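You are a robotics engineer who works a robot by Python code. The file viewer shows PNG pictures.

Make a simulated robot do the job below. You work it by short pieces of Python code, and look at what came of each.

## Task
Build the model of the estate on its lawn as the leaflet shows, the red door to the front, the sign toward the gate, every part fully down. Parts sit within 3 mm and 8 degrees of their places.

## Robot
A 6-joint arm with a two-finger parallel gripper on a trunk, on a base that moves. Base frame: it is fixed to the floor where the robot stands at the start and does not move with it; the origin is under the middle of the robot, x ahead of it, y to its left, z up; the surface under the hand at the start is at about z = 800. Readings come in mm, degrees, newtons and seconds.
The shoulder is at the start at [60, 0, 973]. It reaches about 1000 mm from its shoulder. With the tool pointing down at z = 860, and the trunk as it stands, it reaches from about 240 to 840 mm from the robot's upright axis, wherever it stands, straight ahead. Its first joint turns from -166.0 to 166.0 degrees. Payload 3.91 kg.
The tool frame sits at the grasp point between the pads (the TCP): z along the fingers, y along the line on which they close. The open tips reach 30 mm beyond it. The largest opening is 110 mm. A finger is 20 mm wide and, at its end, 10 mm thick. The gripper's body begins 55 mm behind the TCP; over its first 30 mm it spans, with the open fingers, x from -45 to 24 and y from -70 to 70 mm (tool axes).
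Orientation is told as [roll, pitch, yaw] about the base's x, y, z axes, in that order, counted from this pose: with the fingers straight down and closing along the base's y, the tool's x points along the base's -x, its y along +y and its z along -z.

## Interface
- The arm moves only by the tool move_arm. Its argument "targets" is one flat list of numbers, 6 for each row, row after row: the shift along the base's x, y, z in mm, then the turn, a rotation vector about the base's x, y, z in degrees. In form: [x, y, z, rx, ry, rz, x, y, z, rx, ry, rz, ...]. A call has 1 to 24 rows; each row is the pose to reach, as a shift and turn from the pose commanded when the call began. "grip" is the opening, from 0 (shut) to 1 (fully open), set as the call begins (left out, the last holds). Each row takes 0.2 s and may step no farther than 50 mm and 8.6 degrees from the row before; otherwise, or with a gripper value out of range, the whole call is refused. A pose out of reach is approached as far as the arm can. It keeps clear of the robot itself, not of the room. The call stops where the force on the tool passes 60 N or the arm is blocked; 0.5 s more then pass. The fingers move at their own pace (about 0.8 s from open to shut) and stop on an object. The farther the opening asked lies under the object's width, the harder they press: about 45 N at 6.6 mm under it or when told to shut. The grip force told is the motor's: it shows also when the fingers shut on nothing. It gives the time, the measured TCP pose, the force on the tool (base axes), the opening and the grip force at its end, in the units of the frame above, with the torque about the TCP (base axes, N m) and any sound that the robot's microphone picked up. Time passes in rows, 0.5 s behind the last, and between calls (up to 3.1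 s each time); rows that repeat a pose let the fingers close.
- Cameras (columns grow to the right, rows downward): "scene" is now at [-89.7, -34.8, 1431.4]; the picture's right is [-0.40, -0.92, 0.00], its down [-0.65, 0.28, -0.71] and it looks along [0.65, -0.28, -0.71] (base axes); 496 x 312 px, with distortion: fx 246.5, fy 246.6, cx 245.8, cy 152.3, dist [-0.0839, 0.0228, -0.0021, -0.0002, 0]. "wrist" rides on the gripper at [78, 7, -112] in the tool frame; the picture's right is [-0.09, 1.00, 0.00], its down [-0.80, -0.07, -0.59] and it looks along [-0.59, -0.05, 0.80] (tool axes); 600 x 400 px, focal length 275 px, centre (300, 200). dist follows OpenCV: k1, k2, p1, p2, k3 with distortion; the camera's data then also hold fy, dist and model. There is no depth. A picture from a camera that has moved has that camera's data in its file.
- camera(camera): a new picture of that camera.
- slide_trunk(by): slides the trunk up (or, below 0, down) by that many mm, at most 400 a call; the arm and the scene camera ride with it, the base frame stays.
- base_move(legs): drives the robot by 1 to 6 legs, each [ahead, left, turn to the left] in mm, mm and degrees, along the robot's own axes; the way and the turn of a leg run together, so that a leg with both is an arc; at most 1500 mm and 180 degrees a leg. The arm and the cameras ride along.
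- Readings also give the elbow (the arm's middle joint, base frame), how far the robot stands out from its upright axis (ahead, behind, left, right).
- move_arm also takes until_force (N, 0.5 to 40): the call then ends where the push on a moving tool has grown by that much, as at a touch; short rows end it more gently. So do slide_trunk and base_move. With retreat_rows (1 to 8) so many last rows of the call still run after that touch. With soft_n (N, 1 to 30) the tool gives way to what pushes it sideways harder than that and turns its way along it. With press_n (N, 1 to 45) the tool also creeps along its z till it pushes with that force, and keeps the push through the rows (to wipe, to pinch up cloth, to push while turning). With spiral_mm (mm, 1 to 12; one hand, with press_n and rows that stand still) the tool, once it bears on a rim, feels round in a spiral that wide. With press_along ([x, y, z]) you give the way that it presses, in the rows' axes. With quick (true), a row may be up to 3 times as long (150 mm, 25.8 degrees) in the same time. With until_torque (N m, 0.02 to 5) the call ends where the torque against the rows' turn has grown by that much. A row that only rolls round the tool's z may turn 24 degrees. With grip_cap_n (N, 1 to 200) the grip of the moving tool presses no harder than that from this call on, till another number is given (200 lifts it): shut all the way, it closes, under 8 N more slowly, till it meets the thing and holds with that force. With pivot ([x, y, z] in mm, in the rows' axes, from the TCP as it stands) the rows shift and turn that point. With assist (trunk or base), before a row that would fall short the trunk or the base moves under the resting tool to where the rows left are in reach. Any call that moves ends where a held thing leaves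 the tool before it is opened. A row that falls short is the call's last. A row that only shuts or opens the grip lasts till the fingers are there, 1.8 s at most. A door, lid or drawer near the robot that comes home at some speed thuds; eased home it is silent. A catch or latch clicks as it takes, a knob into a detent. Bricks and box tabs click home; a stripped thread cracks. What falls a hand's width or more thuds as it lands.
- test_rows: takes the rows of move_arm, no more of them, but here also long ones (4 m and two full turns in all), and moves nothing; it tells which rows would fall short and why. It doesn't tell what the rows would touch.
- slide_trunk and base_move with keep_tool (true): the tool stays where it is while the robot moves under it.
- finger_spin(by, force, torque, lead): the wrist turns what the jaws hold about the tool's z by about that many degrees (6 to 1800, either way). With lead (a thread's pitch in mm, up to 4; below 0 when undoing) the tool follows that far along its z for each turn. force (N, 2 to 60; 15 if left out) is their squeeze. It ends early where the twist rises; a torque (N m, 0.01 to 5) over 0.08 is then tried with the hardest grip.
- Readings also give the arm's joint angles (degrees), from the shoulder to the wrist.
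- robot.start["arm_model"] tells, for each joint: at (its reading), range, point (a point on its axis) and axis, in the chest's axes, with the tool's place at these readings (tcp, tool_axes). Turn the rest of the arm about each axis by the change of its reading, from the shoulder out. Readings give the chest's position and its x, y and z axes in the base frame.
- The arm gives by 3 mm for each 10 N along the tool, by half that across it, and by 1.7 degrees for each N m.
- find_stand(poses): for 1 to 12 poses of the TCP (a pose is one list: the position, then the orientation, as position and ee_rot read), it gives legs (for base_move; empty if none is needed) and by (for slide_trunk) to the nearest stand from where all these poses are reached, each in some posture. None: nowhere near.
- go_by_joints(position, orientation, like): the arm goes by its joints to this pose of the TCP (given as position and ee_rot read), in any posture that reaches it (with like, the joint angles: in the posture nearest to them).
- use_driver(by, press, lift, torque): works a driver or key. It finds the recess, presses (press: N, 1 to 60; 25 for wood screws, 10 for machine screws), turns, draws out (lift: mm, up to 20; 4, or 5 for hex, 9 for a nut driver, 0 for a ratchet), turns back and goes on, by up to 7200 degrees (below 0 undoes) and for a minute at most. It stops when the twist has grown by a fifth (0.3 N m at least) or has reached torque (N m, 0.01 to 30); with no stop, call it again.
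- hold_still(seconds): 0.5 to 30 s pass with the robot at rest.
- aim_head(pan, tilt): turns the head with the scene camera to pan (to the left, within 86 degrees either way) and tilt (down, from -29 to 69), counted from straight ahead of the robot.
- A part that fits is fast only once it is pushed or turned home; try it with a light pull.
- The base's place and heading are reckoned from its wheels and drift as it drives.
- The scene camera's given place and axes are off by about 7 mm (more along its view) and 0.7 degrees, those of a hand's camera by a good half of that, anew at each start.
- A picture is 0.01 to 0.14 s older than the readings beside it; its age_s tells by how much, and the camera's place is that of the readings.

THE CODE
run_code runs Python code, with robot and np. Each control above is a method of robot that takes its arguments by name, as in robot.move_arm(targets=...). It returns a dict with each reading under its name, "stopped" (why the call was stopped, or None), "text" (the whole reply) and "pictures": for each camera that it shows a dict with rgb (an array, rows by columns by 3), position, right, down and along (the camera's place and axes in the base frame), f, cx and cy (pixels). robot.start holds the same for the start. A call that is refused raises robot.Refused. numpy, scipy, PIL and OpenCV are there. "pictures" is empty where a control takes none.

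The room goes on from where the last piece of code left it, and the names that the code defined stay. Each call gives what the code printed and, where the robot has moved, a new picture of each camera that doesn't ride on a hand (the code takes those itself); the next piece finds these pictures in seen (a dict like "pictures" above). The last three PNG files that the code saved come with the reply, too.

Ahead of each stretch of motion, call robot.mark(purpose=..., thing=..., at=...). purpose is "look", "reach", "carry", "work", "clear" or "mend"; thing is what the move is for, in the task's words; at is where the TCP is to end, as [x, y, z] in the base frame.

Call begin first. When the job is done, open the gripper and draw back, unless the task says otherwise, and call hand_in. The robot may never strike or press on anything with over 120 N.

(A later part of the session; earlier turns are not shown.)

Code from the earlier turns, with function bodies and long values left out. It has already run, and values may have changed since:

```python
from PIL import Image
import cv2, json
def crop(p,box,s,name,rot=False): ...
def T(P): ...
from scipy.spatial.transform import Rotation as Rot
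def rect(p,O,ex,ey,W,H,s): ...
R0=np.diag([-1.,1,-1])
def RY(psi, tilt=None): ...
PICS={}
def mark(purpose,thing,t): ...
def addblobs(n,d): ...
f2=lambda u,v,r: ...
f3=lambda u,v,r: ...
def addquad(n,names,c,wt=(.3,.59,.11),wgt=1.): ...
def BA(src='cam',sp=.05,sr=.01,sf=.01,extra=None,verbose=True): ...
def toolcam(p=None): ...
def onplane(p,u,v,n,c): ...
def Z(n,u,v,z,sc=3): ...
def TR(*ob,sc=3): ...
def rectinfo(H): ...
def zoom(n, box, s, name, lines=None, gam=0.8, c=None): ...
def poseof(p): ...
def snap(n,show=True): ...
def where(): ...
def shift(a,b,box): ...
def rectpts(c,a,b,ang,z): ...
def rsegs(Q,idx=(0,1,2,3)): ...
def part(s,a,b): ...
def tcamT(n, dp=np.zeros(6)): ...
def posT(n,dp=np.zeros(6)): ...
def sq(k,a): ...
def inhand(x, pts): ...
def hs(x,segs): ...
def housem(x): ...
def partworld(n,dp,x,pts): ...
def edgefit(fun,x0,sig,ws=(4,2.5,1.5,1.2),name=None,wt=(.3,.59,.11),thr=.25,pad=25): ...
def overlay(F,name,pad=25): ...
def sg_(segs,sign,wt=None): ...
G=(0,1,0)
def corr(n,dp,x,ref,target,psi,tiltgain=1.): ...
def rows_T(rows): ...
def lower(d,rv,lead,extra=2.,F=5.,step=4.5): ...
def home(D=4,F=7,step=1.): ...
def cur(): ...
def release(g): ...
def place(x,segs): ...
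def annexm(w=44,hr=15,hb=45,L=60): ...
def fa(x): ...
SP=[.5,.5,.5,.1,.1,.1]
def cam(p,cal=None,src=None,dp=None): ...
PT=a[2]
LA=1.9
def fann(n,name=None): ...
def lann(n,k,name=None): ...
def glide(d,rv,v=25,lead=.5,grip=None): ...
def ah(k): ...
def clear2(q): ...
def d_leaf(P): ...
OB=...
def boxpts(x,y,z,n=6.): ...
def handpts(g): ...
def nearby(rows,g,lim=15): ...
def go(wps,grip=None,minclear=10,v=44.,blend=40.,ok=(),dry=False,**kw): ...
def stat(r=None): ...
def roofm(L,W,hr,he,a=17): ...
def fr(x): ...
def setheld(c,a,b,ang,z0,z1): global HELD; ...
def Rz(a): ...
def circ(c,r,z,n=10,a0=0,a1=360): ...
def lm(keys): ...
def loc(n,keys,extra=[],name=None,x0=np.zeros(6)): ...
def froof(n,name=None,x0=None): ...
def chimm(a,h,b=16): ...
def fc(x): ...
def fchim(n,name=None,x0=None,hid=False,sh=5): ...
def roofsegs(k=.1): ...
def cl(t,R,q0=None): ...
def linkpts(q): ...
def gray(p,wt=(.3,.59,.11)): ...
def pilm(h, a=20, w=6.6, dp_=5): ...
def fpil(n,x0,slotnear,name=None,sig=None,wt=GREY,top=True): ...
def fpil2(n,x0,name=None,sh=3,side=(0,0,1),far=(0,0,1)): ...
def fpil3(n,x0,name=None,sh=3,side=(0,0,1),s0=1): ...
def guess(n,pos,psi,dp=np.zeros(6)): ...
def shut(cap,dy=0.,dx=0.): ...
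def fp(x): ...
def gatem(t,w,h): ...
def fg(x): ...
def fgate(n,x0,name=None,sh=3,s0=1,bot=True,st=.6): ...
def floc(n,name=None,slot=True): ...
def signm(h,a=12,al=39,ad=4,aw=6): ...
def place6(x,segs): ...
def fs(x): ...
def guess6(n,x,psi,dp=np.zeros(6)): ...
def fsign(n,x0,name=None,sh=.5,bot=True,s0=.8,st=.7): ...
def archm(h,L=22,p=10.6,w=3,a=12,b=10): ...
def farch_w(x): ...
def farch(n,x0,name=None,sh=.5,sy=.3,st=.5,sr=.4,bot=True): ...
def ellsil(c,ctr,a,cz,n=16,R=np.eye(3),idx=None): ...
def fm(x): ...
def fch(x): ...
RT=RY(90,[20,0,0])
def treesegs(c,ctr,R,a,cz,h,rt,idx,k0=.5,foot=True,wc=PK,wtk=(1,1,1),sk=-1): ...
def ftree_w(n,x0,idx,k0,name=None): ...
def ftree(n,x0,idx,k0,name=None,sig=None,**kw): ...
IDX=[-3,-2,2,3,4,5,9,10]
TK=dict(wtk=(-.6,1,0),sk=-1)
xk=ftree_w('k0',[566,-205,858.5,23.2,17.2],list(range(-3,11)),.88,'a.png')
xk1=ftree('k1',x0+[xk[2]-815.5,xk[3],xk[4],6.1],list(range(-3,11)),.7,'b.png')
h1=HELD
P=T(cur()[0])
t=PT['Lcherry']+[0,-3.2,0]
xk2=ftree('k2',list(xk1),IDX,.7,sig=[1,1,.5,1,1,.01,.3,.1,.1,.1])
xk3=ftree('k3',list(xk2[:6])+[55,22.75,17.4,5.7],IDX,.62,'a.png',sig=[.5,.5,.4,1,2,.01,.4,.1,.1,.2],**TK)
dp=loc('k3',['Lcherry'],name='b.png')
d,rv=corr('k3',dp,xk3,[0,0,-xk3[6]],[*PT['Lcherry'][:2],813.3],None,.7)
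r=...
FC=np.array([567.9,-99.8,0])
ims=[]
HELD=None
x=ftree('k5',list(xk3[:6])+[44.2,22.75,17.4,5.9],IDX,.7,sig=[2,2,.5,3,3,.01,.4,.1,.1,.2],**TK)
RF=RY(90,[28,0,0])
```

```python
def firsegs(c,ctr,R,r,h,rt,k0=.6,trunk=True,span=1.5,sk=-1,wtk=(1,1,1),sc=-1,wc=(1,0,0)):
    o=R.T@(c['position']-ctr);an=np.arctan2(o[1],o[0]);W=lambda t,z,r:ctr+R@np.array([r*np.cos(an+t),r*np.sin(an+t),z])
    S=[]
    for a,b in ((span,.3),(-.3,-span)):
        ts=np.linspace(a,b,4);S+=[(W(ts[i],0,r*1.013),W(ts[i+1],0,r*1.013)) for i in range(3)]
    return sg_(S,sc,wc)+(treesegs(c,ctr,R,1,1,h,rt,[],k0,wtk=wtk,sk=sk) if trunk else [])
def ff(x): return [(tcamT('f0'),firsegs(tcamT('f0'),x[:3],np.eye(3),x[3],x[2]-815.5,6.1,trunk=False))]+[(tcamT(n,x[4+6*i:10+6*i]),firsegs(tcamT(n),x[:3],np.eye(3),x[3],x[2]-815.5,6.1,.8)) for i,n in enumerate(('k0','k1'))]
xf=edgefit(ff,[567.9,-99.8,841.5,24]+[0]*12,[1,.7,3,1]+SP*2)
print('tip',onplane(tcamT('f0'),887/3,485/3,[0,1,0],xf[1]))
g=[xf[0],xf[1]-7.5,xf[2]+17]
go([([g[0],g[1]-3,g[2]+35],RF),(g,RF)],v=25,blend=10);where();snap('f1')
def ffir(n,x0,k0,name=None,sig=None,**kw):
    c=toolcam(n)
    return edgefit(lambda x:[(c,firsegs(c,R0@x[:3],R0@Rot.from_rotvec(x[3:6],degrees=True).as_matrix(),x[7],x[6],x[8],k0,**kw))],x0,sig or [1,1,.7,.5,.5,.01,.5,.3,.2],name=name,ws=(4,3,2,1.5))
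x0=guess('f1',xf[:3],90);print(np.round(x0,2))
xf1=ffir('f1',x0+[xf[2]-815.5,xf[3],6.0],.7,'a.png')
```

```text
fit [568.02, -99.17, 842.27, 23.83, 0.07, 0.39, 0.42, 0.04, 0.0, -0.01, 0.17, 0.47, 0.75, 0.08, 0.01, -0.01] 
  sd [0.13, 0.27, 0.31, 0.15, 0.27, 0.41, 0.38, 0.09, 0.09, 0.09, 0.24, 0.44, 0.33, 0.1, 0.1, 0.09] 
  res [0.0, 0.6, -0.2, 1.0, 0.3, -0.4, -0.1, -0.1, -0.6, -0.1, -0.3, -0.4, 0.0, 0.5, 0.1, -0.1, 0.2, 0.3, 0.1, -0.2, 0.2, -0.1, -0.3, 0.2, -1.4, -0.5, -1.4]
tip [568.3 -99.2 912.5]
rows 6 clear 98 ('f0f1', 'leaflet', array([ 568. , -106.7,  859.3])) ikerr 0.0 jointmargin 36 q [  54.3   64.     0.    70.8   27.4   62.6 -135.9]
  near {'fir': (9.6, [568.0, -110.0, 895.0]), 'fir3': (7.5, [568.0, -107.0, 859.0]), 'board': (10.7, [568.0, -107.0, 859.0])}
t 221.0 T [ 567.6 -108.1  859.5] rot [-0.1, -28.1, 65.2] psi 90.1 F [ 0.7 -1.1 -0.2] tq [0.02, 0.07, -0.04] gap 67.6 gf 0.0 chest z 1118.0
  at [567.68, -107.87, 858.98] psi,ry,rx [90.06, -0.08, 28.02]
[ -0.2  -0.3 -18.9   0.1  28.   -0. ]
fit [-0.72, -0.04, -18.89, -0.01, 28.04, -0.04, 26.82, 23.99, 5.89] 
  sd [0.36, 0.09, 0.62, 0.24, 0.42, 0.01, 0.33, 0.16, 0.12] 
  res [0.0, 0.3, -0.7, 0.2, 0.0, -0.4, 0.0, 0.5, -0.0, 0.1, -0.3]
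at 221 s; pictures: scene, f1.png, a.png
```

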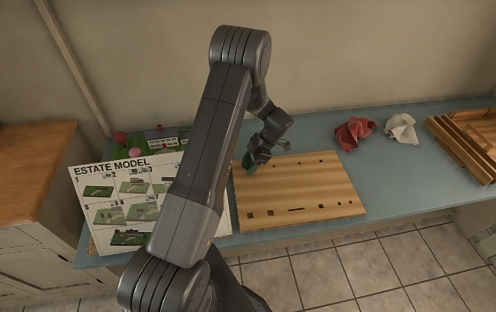

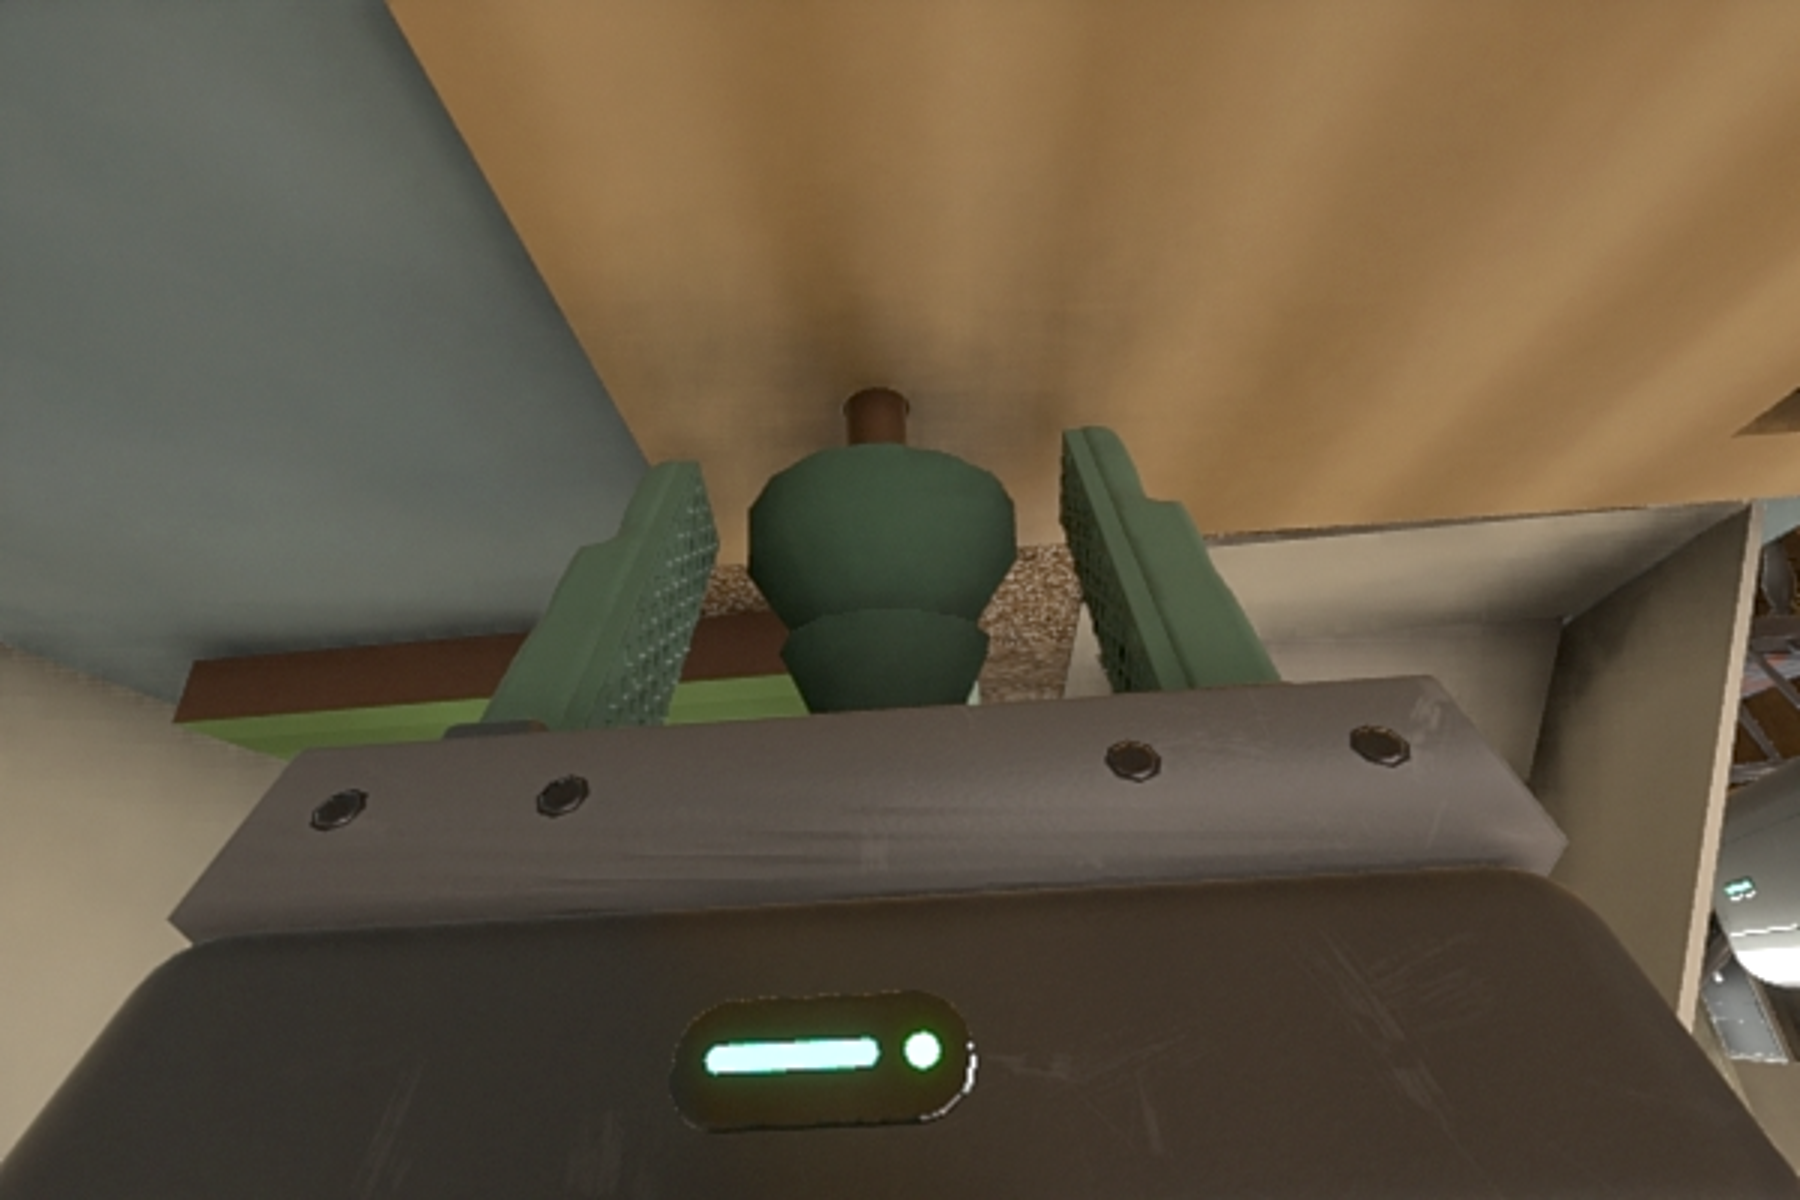

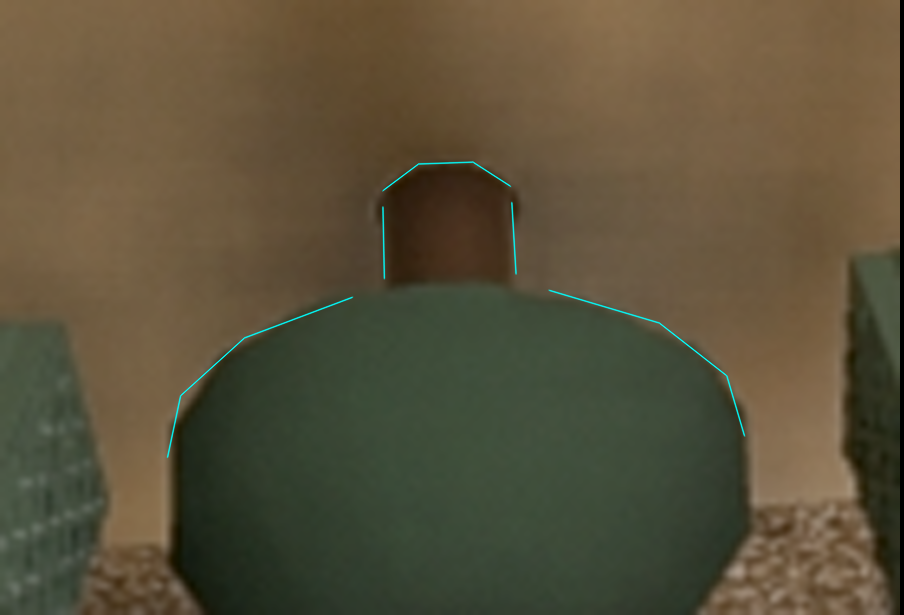

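```python
r=shut(32,xf1[1]-.25);snap('f2',False)
assert 42<r['finger_gap']<50
for k in ('fir','fir2','fir3'):del OB[k]
setheld(xf,6,6,0,803,842);h1=HELD;setheld(xf,22,22,0,842,890);HELD=np.vstack([h1,HELD])
P=T(cur()[0]);t=PT['Lfir']+[0,-8.2,0]
mark('carry','the fir',[t[0],t[1],868])
go([([P[0],P[1],925],cur()[1]),([t[0],t[1],930],RF),([t[0],t[1],902],RF)],blend=25,v=36,ok=('board',),minclear=15);where()
snap('f3')
xf2=ffir('f2',list(xf1),.7,sig=[1,.5,.5,1,1,.01,.3,.1,.1],span=1.1)
xf3=ffir('f3',list(xf2[:6])+[37.3,24,5.7],.52,'a.png',sig=[.5,.4,.4,1,2,.01,.4,.1,.2],span=1.1,wc=(1,1,0),**TK)
dp=loc('f3',['Lfir'],name='b.png')
d,rv=corr('f3',dp,xf3,[0,0,-xf3[6]],[*PT['Lfir'][:2],813.5],None,.3)
```

```text
t 223.6 T [ 567.6 -105.2  858.4] rot [0.2, -28.1, 65.1] psi 90.0 F [ 1.9 -0.9 -0.8] tq [-0.12, -0.04, -0.02] gap 46.8 gf 26.8 chest z 1118.0
  > mean force: [-0.08, -0.07, -0.24]
rows 11 clear 92 ('shel', 'shelf', array([671.7,  48.7, 908.4])) ikerr 0.0 jointmargin 37 q [  36.4   61.3    0.    65.9   31.2   62.5 -118.5]
  near {'board': (0.0, [568.0, -107.0, 871.0])}
t 226.2 T [670.3  48.7 902.3] rot [-0.1, -28.0, 65.1] psi 90.0 F [-0.8 -0.2  0. ] tq [-0.01, 0.0, 0.03] gap 46.8 gf 27.2 chest z 1118.1
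  at [671.04, 48.55, 902.25] psi,ry,rx [90.0, -0.03, 27.98]
fit [-0.45, 0.24, -18.93, -0.2, 29.29, -0.04, 26.99, 23.98, 5.83] 
  sd [0.25, 0.09, 0.48, 0.24, 0.46, 0.01, 0.27, 0.1, 0.08] 
  res [0.9, -0.0, -1.4, 0.1, 0.6, -0.3, 0.4, 0.4, -0.1, 0.1, -0.2]
fit [-0.08, 0.28, -18.85, -0.13, 28.49, -0.04, 37.28, 23.98, 5.74] 
  sd [0.2, 0.09, 0.38, 0.18, 0.48, 0.01, 0.37, 0.1, 0.08] 
  res [0.6, -0.0, -1.0, 0.0, 0.6, -0.4, 0.0, -0.1, 0.1, -0.3, 0.1]
fit [0.76, -0.21, -0.35, -0.01, -0.01, -0.0] 
  sd [0.18, 0.51, 0.54, 0.12, 0.12, 0.2] 
  res [-0.0, -0.0, -0.0, 0.0, -0.1, -0.2, -0.0, 0.0, -0.0, -0.2]
part at [671.64, 56.77, 847.94] shift [0.08, -0.06, -34.46] turn [0.15, 0.05, -0.0]
at 226 s; pictures: scene, f3.png, a.png, b.png
```

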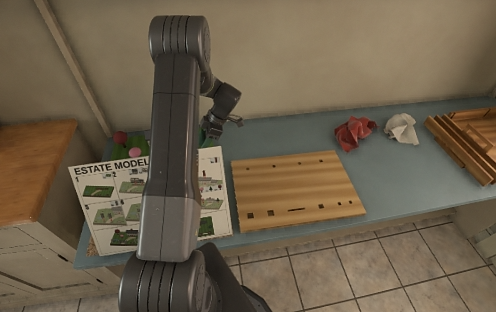

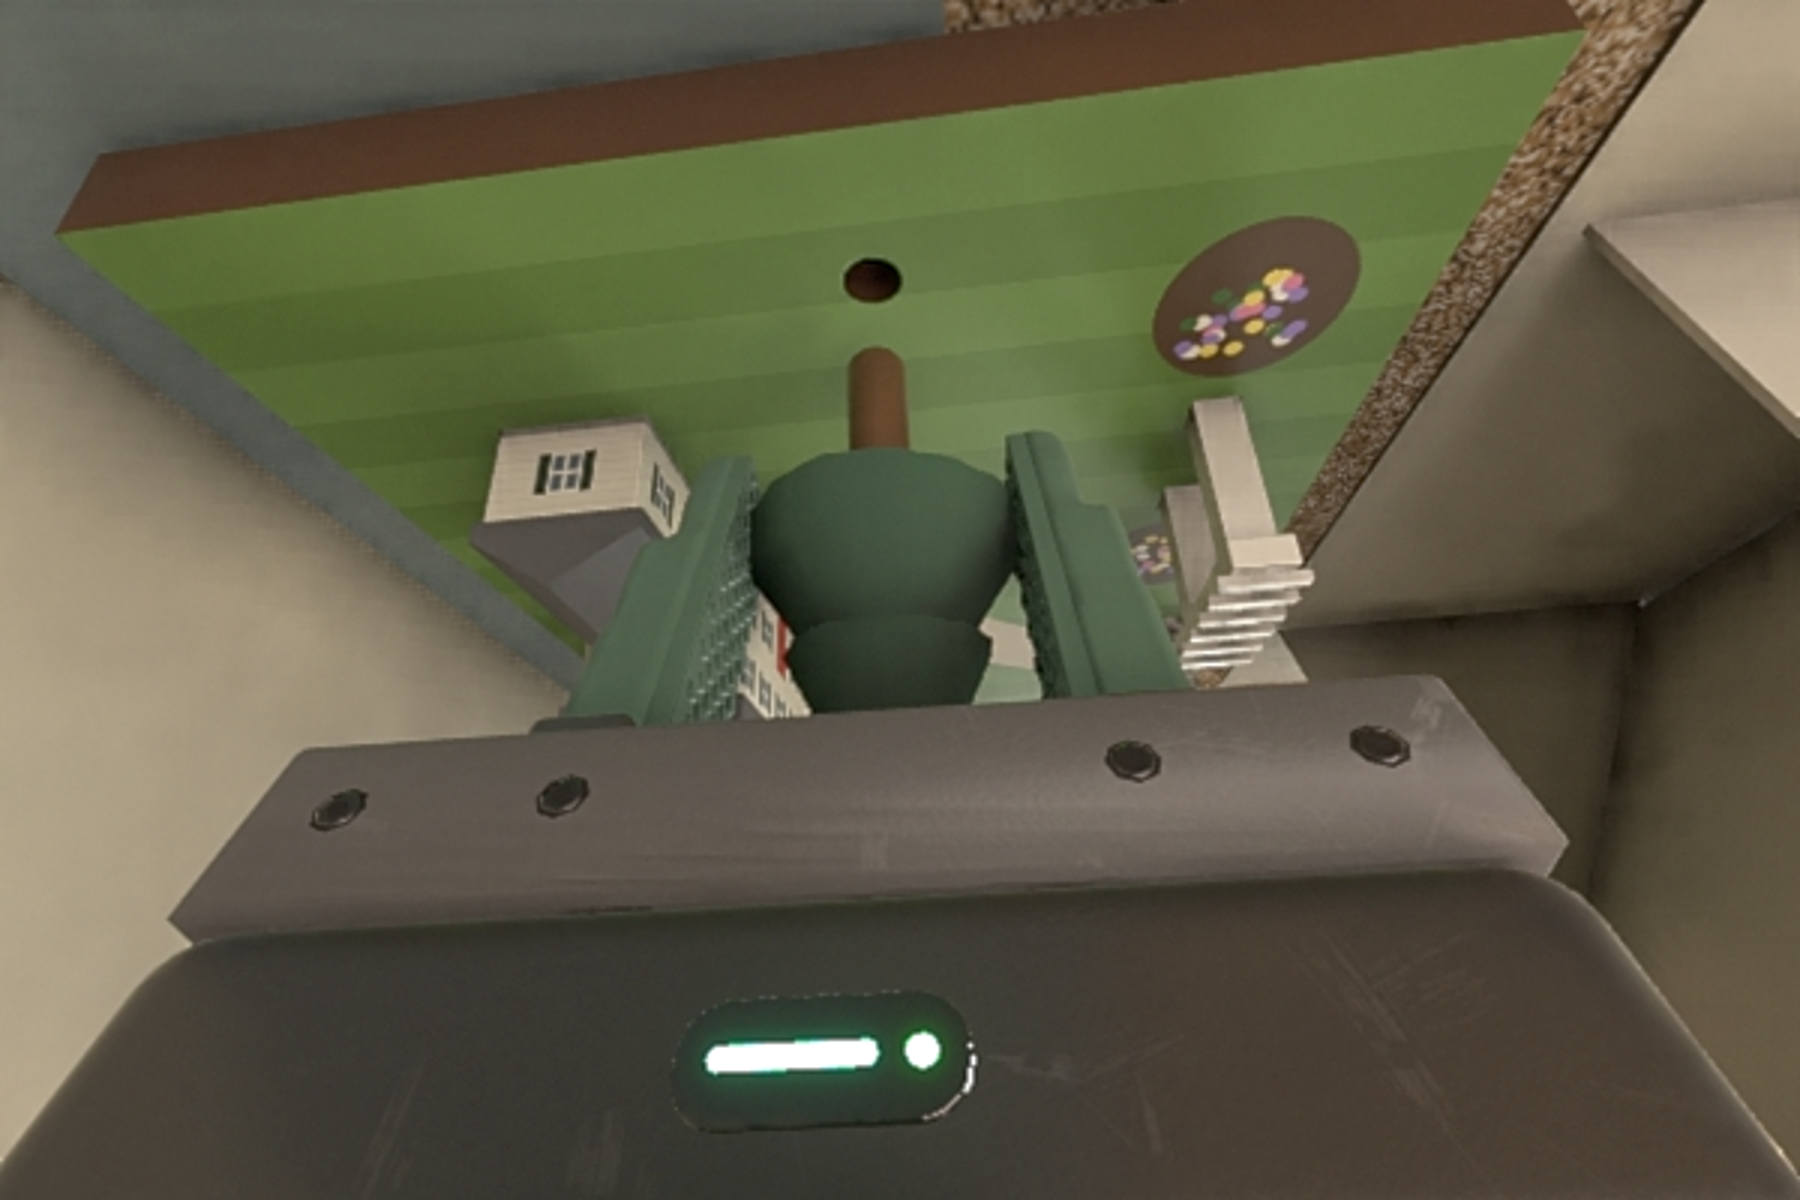

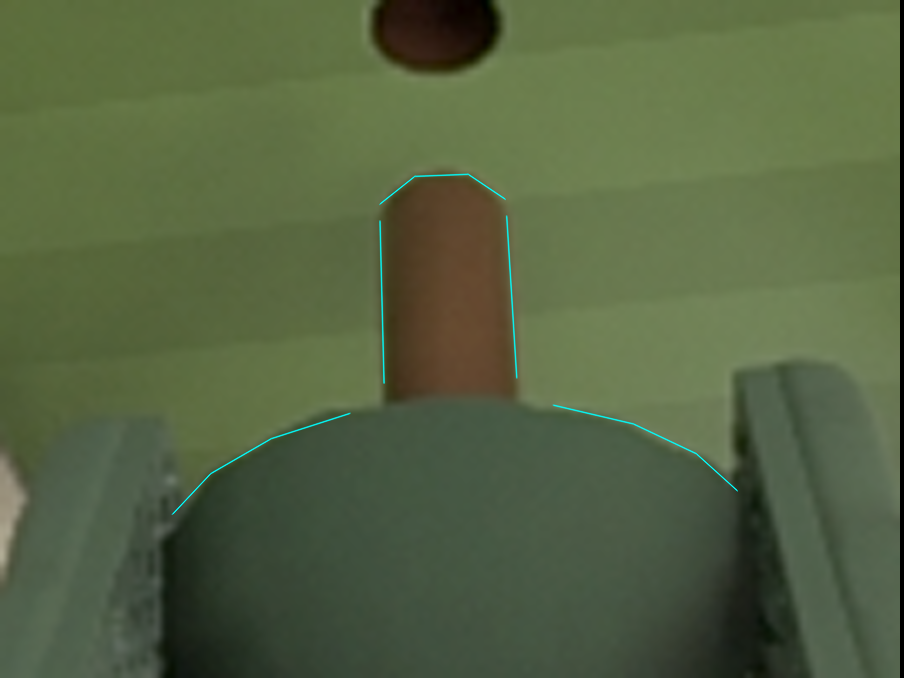

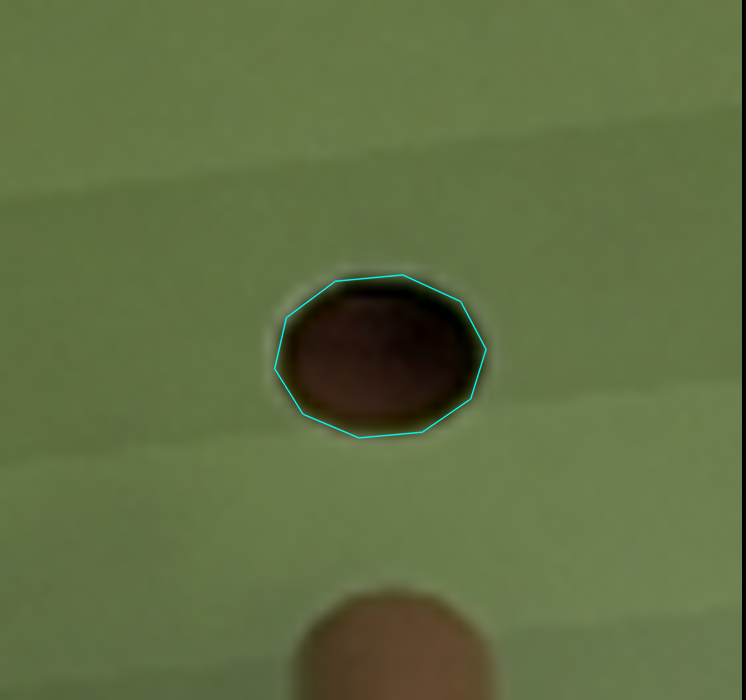

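```python
r=lower(d,rv,12,extra=8,F=5,step=3.6);snap('f4')
```

```text
t 229.0 T [672.4  49.  867.7] rot [0.1, -28.1, 65.1] psi 90.0 F [-0.2  1.6  1. ] tq [0.08, -0.01, 0.01] gap 46.8 gf 27.0 chest z 1118.0
  > stopped in row 12: the force on the tool changed by as much as was asked; the commanded pose now lies on the row's line, as far along as the tool got
  at [672.32, 48.75, 867.72] psi,ry,rx [89.98, 0.05, 28.11]
at 229 s; pictures: scene, f4.png
```

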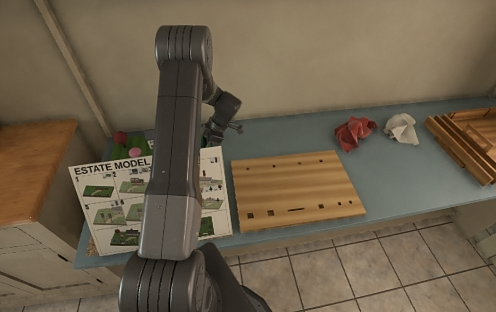

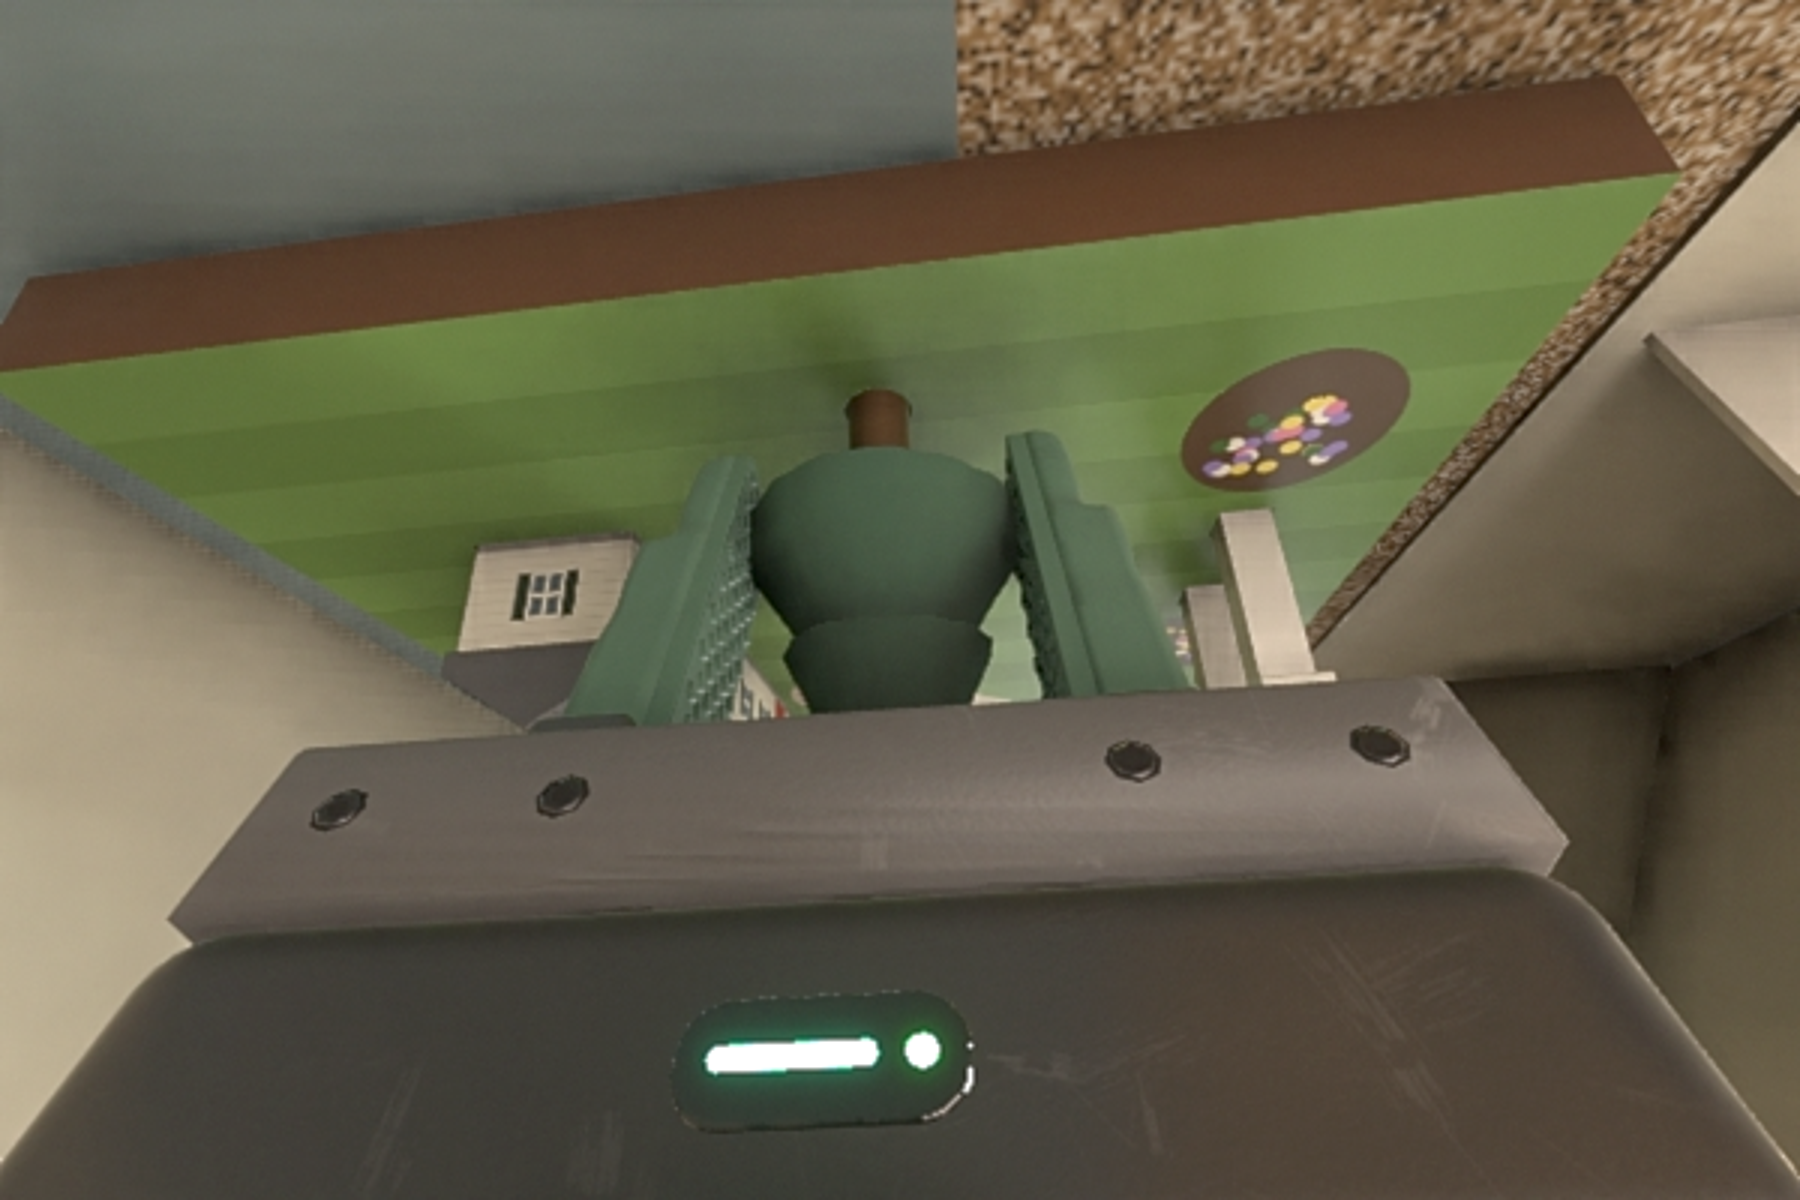

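```python
HELD=None
mark('clear','the fir',[655,40,1070])
release(68);snap('f5',False)
x=ffir('f5',list(xf3[:6])+[26.8,24,5.8],.7,sig=[2,2,.5,3,3,.01,.4,.1,.2],wc=(1,1,0),**TK);print(partworld('f5',np.zeros(6),x,[[0,0,0],[0,0,-26.8]]))
OB['fir']=(671.7,56.9,24,20,0,877);OB['fir2']=(671.7,56.9,14,12,0,902);OB['fir3']=(671.7,56.9,3,3,0,923)
go([([672,38,965],RF),([655,40,1070],RY(91.9,[24,0,0]))],blend=30,grip=110);where()
snap('z0')
crop(PICS['z0'],(120,20,480,260),5,'a.png',True)
```

```text
t 229.8 T [670.9  48.5 867.6] rot [0.1, -28.1, 65.1] psi 90.0 F [-0.8  0.2 -0.6] tq [0.01, -0.02, 0.0] gap 67.4 gf 0.1 chest z 1118.1
  > mean force: [0.45, 0.21, 0.6]
fit [-0.38, -0.55, -18.74, -0.58, 28.55, -0.04, 26.7, 24.03, 5.77] 
  sd [0.26, 0.08, 0.46, 0.24, 0.63, 0.01, 0.36, 0.09, 0.1] 
  res [-0.1, 0.2, -0.9, 0.3, -0.2, -0.8, -0.0, -0.1, -0.2, 0.1, -0.1]
[[671.2  56.7 851.2]
 [671.5  56.5 824.5]]
rows 7 clear 91 ('shel', 'shelf', array([671.4,  42.9, 918.8])) ikerr 0.0 jointmargin 40 q [  35.9   44.1    0.    67.4   24.4   74.7 -110.7]
  near {'fir3': (14.5, [671.0, 47.0, 876.0])}
t 231.7 T [ 657.6   39.8 1069.9] rot [-0.6, -24.1, 67.1] psi 92.0 F [-0.2  0.7 -0.1] tq [0.0, 0.02, 0.05] gap 109.7 gf 0.1 chest z 1118.1
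  at [656.76, 39.78, 1069.51] psi,ry,rx [91.87, 0.26, 24.16]
at 232 s; pictures: scene, z0.png, a.png
```

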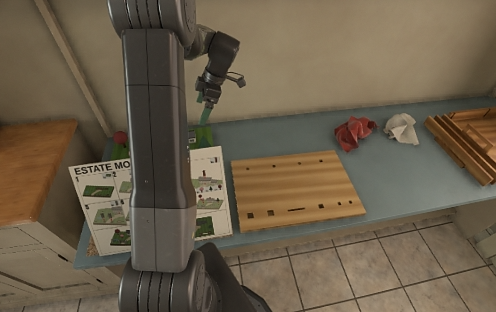

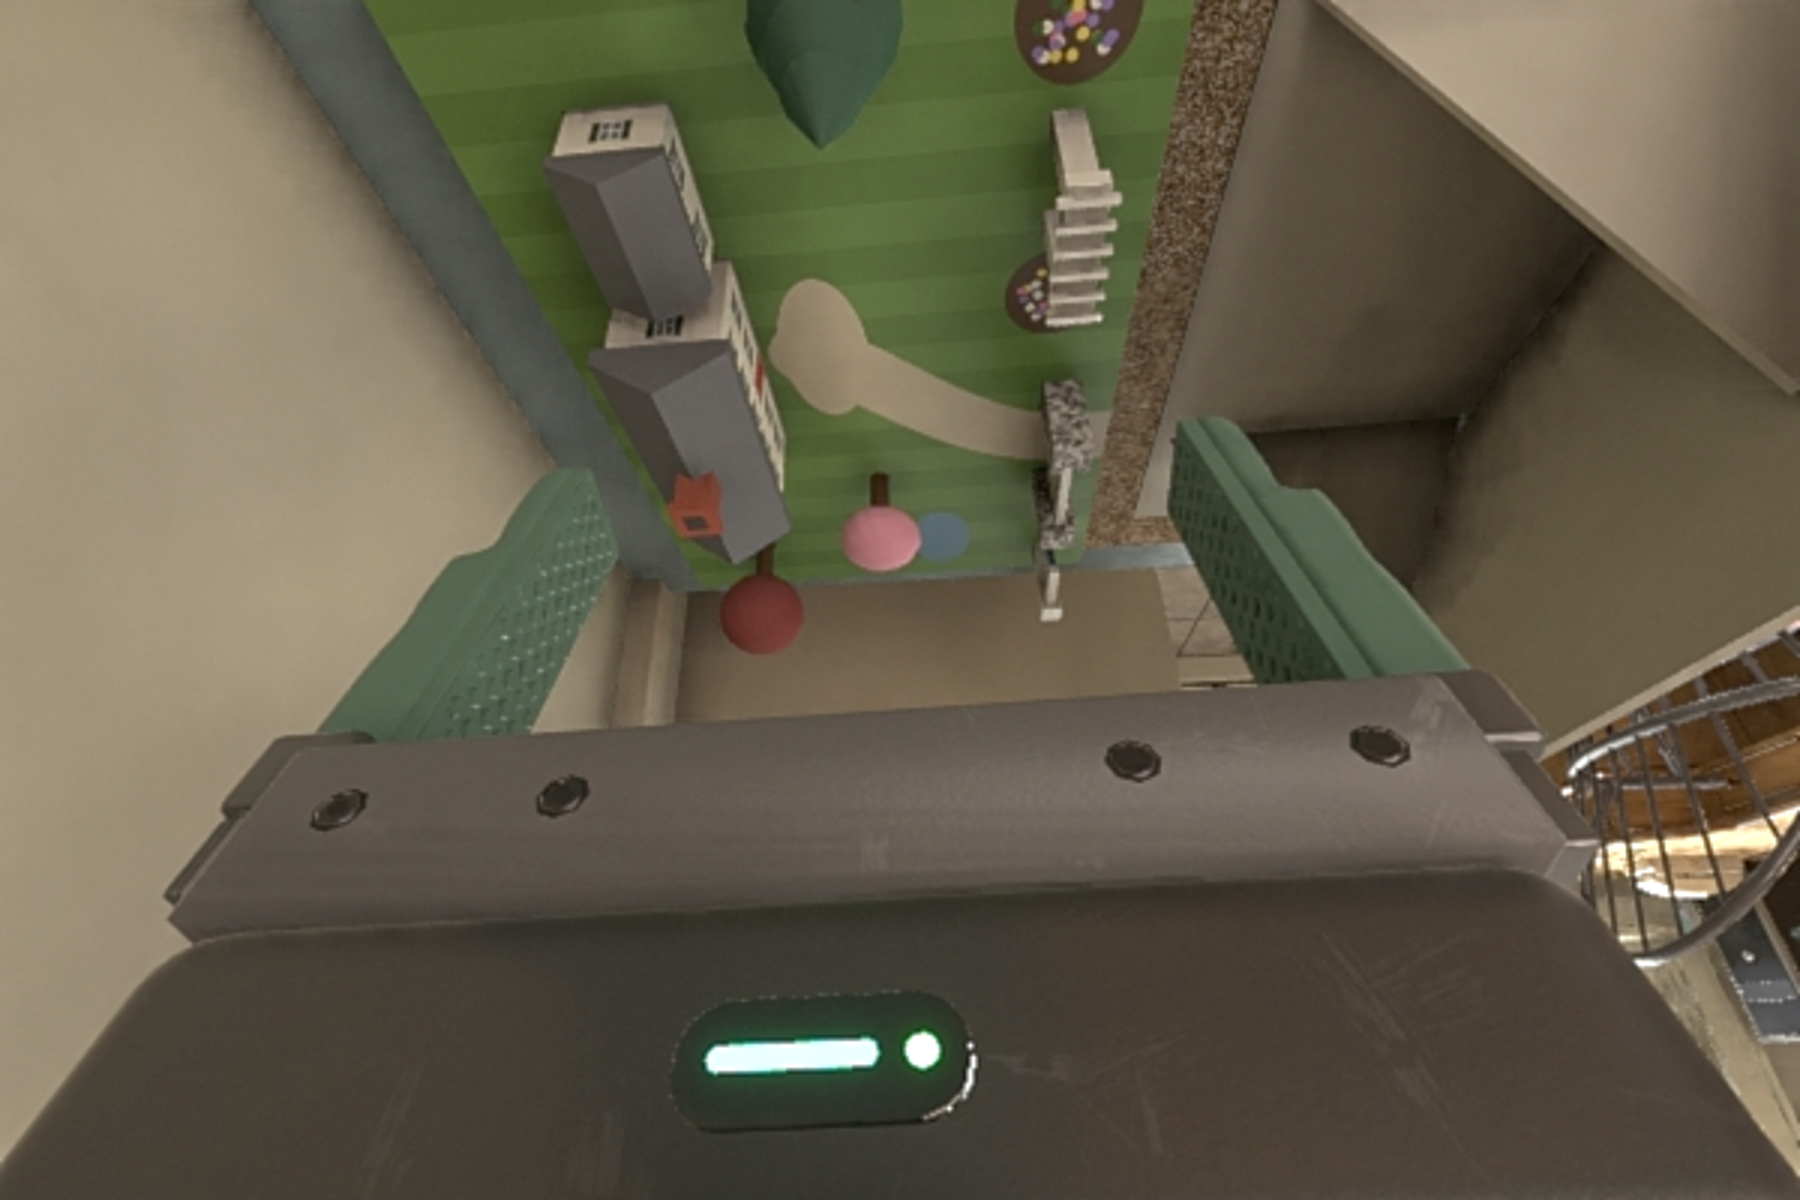

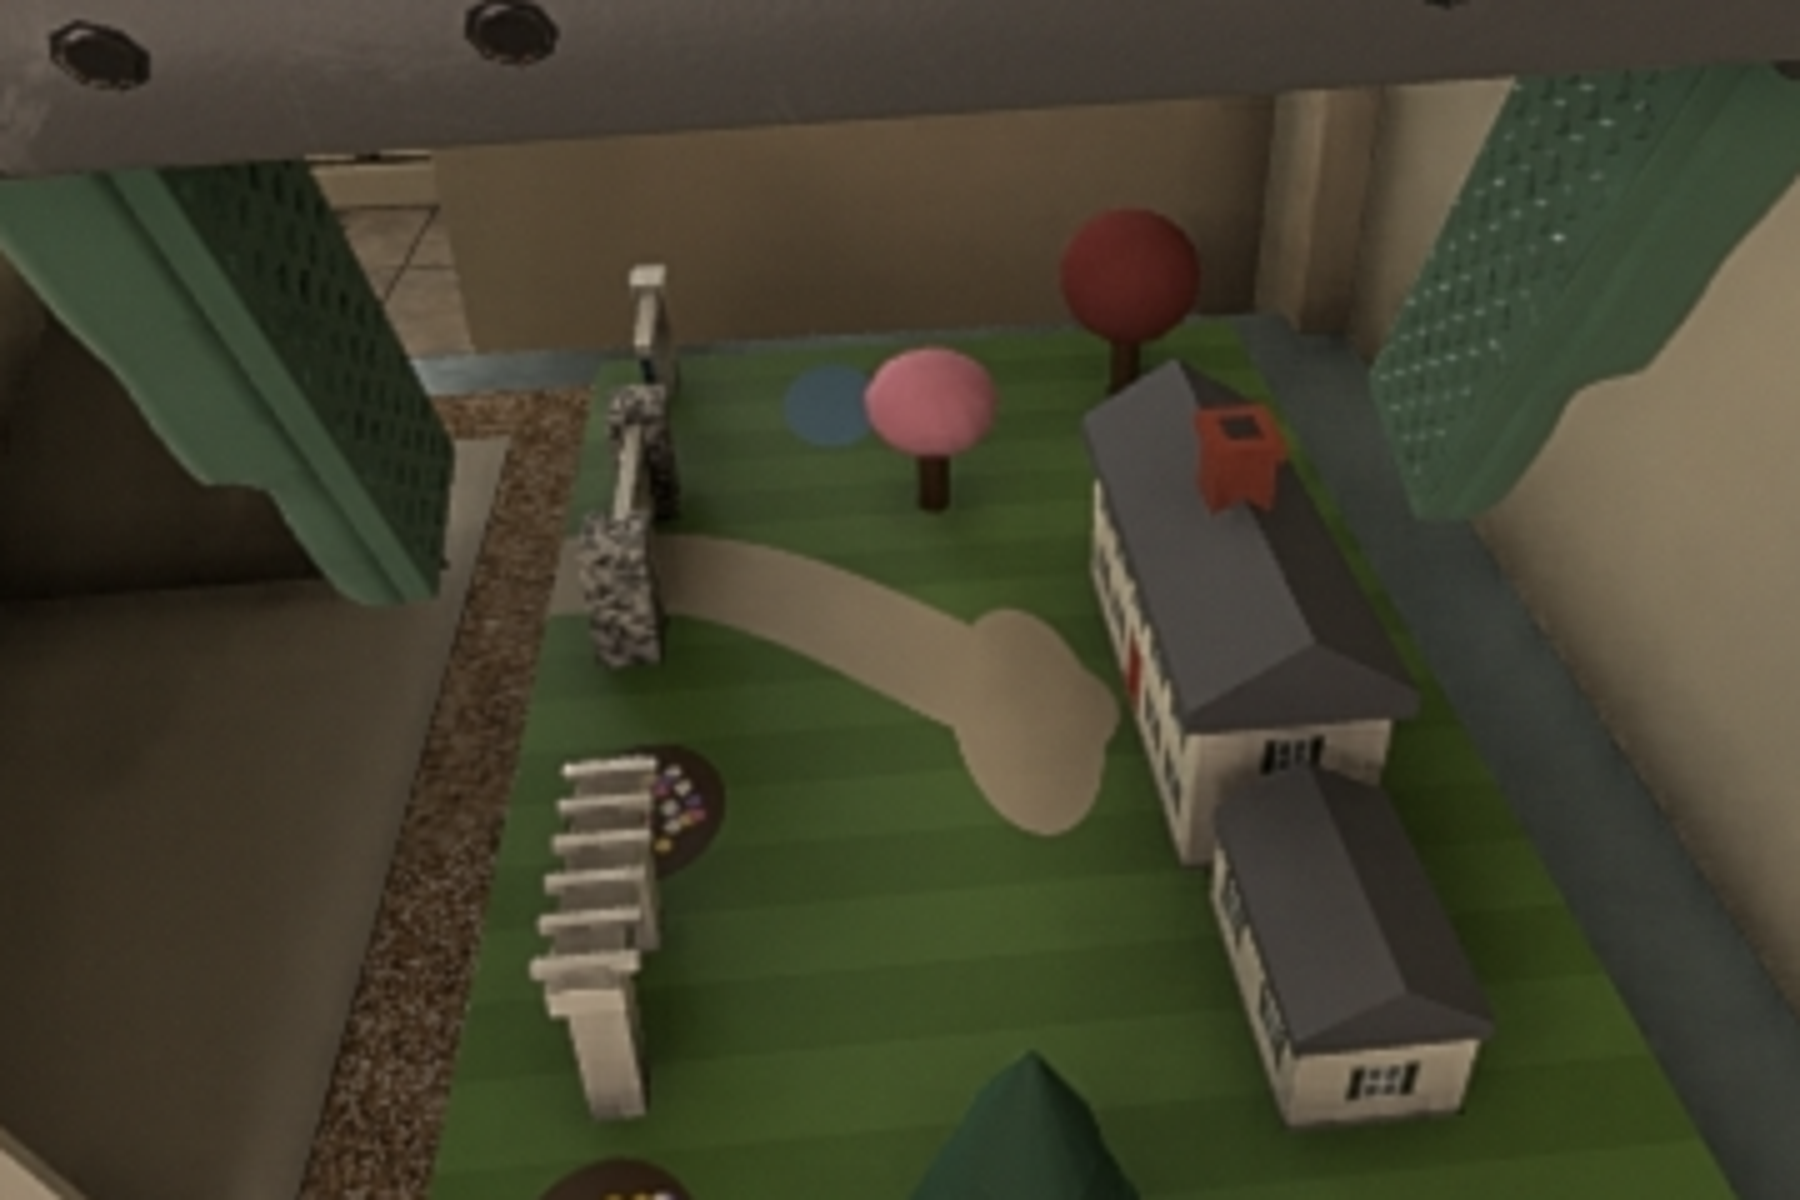

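```python
print('board hole');edgefit(lambda x:[(tcamT('a0'),sg_(rsegs(rectpts(x,x[2],x[3],x[4],815.5)),-1,G))],[560.5,-399.7,13.5,13.5,-1.4],[3,3,2,2,1])
print('board chimney hole');edgefit(lambda x:[(tcamT('m0'),sg_(rsegs(rectpts(x,x[2],x[3],x[4],815.5)),-1,G))],[362.4,-324.6,17.5,17.5,-1.4],[3,3,2,2,1])
ims=[]
for n,dp_ in (('m3',[.41,-.34,-.45,0,0,0]),('m5',[0]*6),('k3',[.52,-1.09,-.53,0,0,0])):
    c=tcamT(n,np.array(dp_,float));e=Rz(LA)@np.array([0,1.,0]);O=PT['Lsign']+Rz(LA)@np.array([6.2,0,0])
    im=rect(c,O+[0,0,65]-e*40,e,np.array([0,0,-1.]),60,75,10);im=np.clip(255*(im/255.)**.6,0,255).astype(np.uint8)
    for u in (340,460):cv2.line(im,(u,0),(u,750),(0,255,255),1)
    cv2.line(im,(0,650),(600,650),(0,255,255),1);ims.append(im)
Image.fromarray(np.hstack(ims)).save('a.png')
A=[cv2.resize(np.clip(255*(PICS[n]['rgb'][115:200,270:320]/255.)**.6,0,255).astype(np.uint8),None,fx=10,fy=10,interpolation=cv2.INTER_CUBIC) for n in ('s3','s4','s5')]
Image.fromarray(np.hstack(A)).save('b.png')
```

```text
board hole
fit [560.59, -400.0, 12.85, 12.93, -1.18] 
  sd [0.15, 0.17, 0.31, 0.33, 0.89] 
  res [0.0, 0.0, 0.0, 0.0]
board chimney hole
fit [363.44, -324.77, 16.82, 16.81, -1.38] 
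  sd [0.13, 0.11, 0.25, 0.22, 0.72] 
  res [0.0, 0.0, 0.0, 0.0]
at 232 s; pictures: a.png, b.png
```

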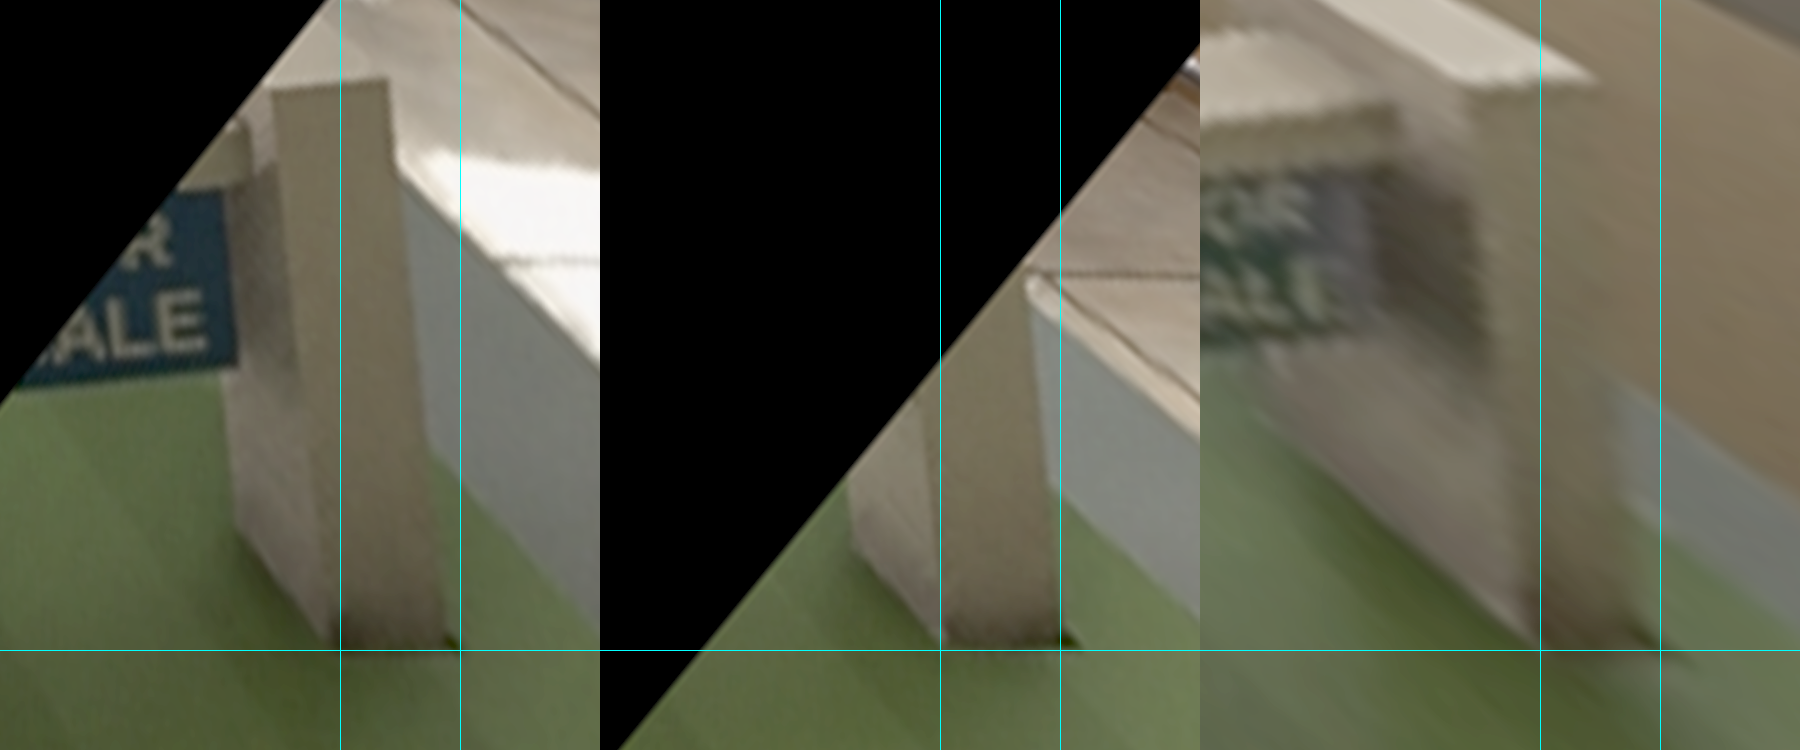

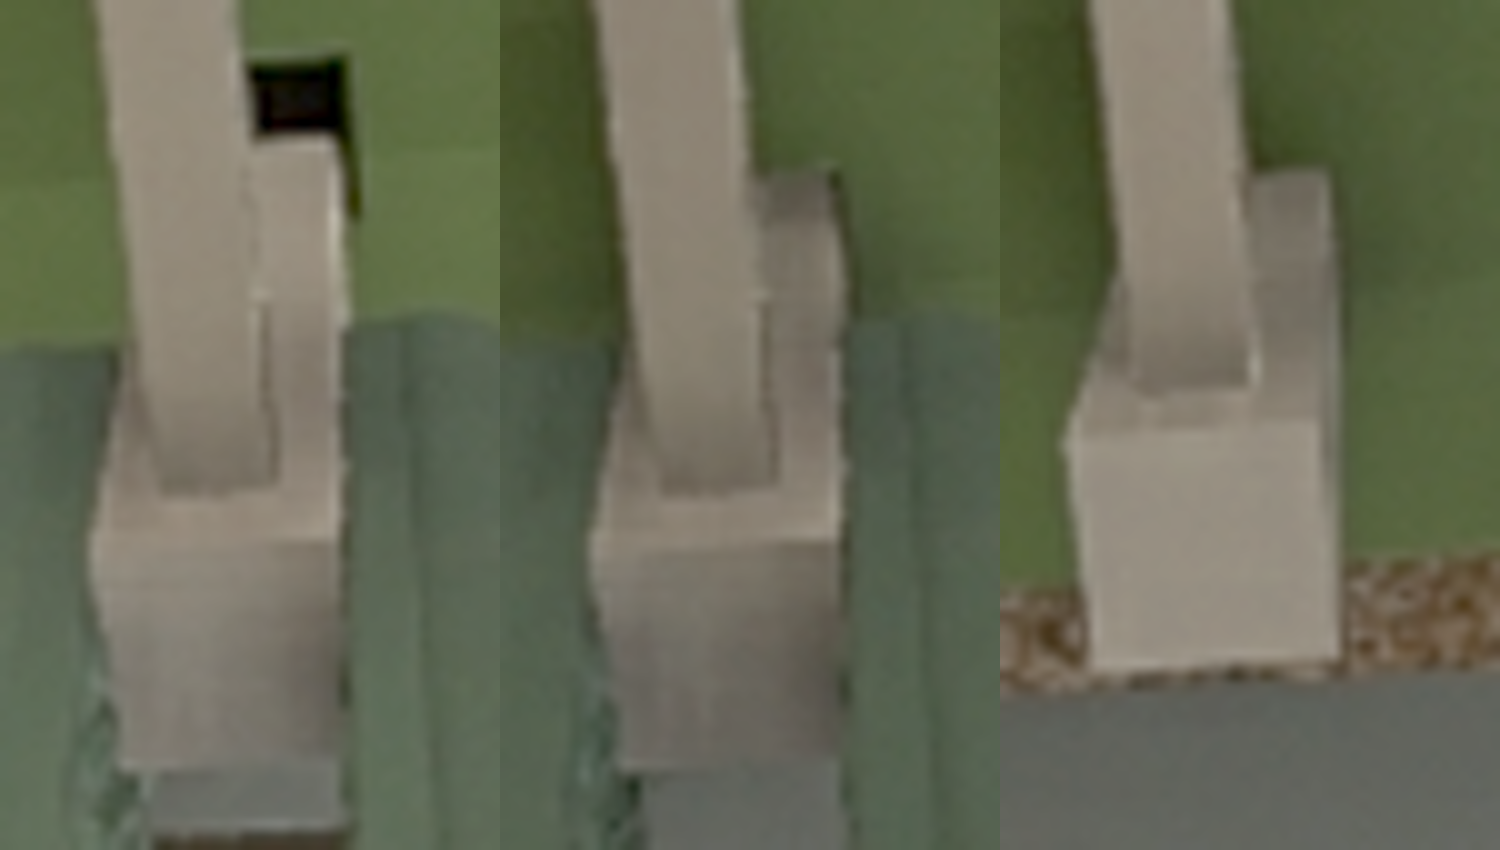

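Request:
hand_in()

```text
Handed in.
```

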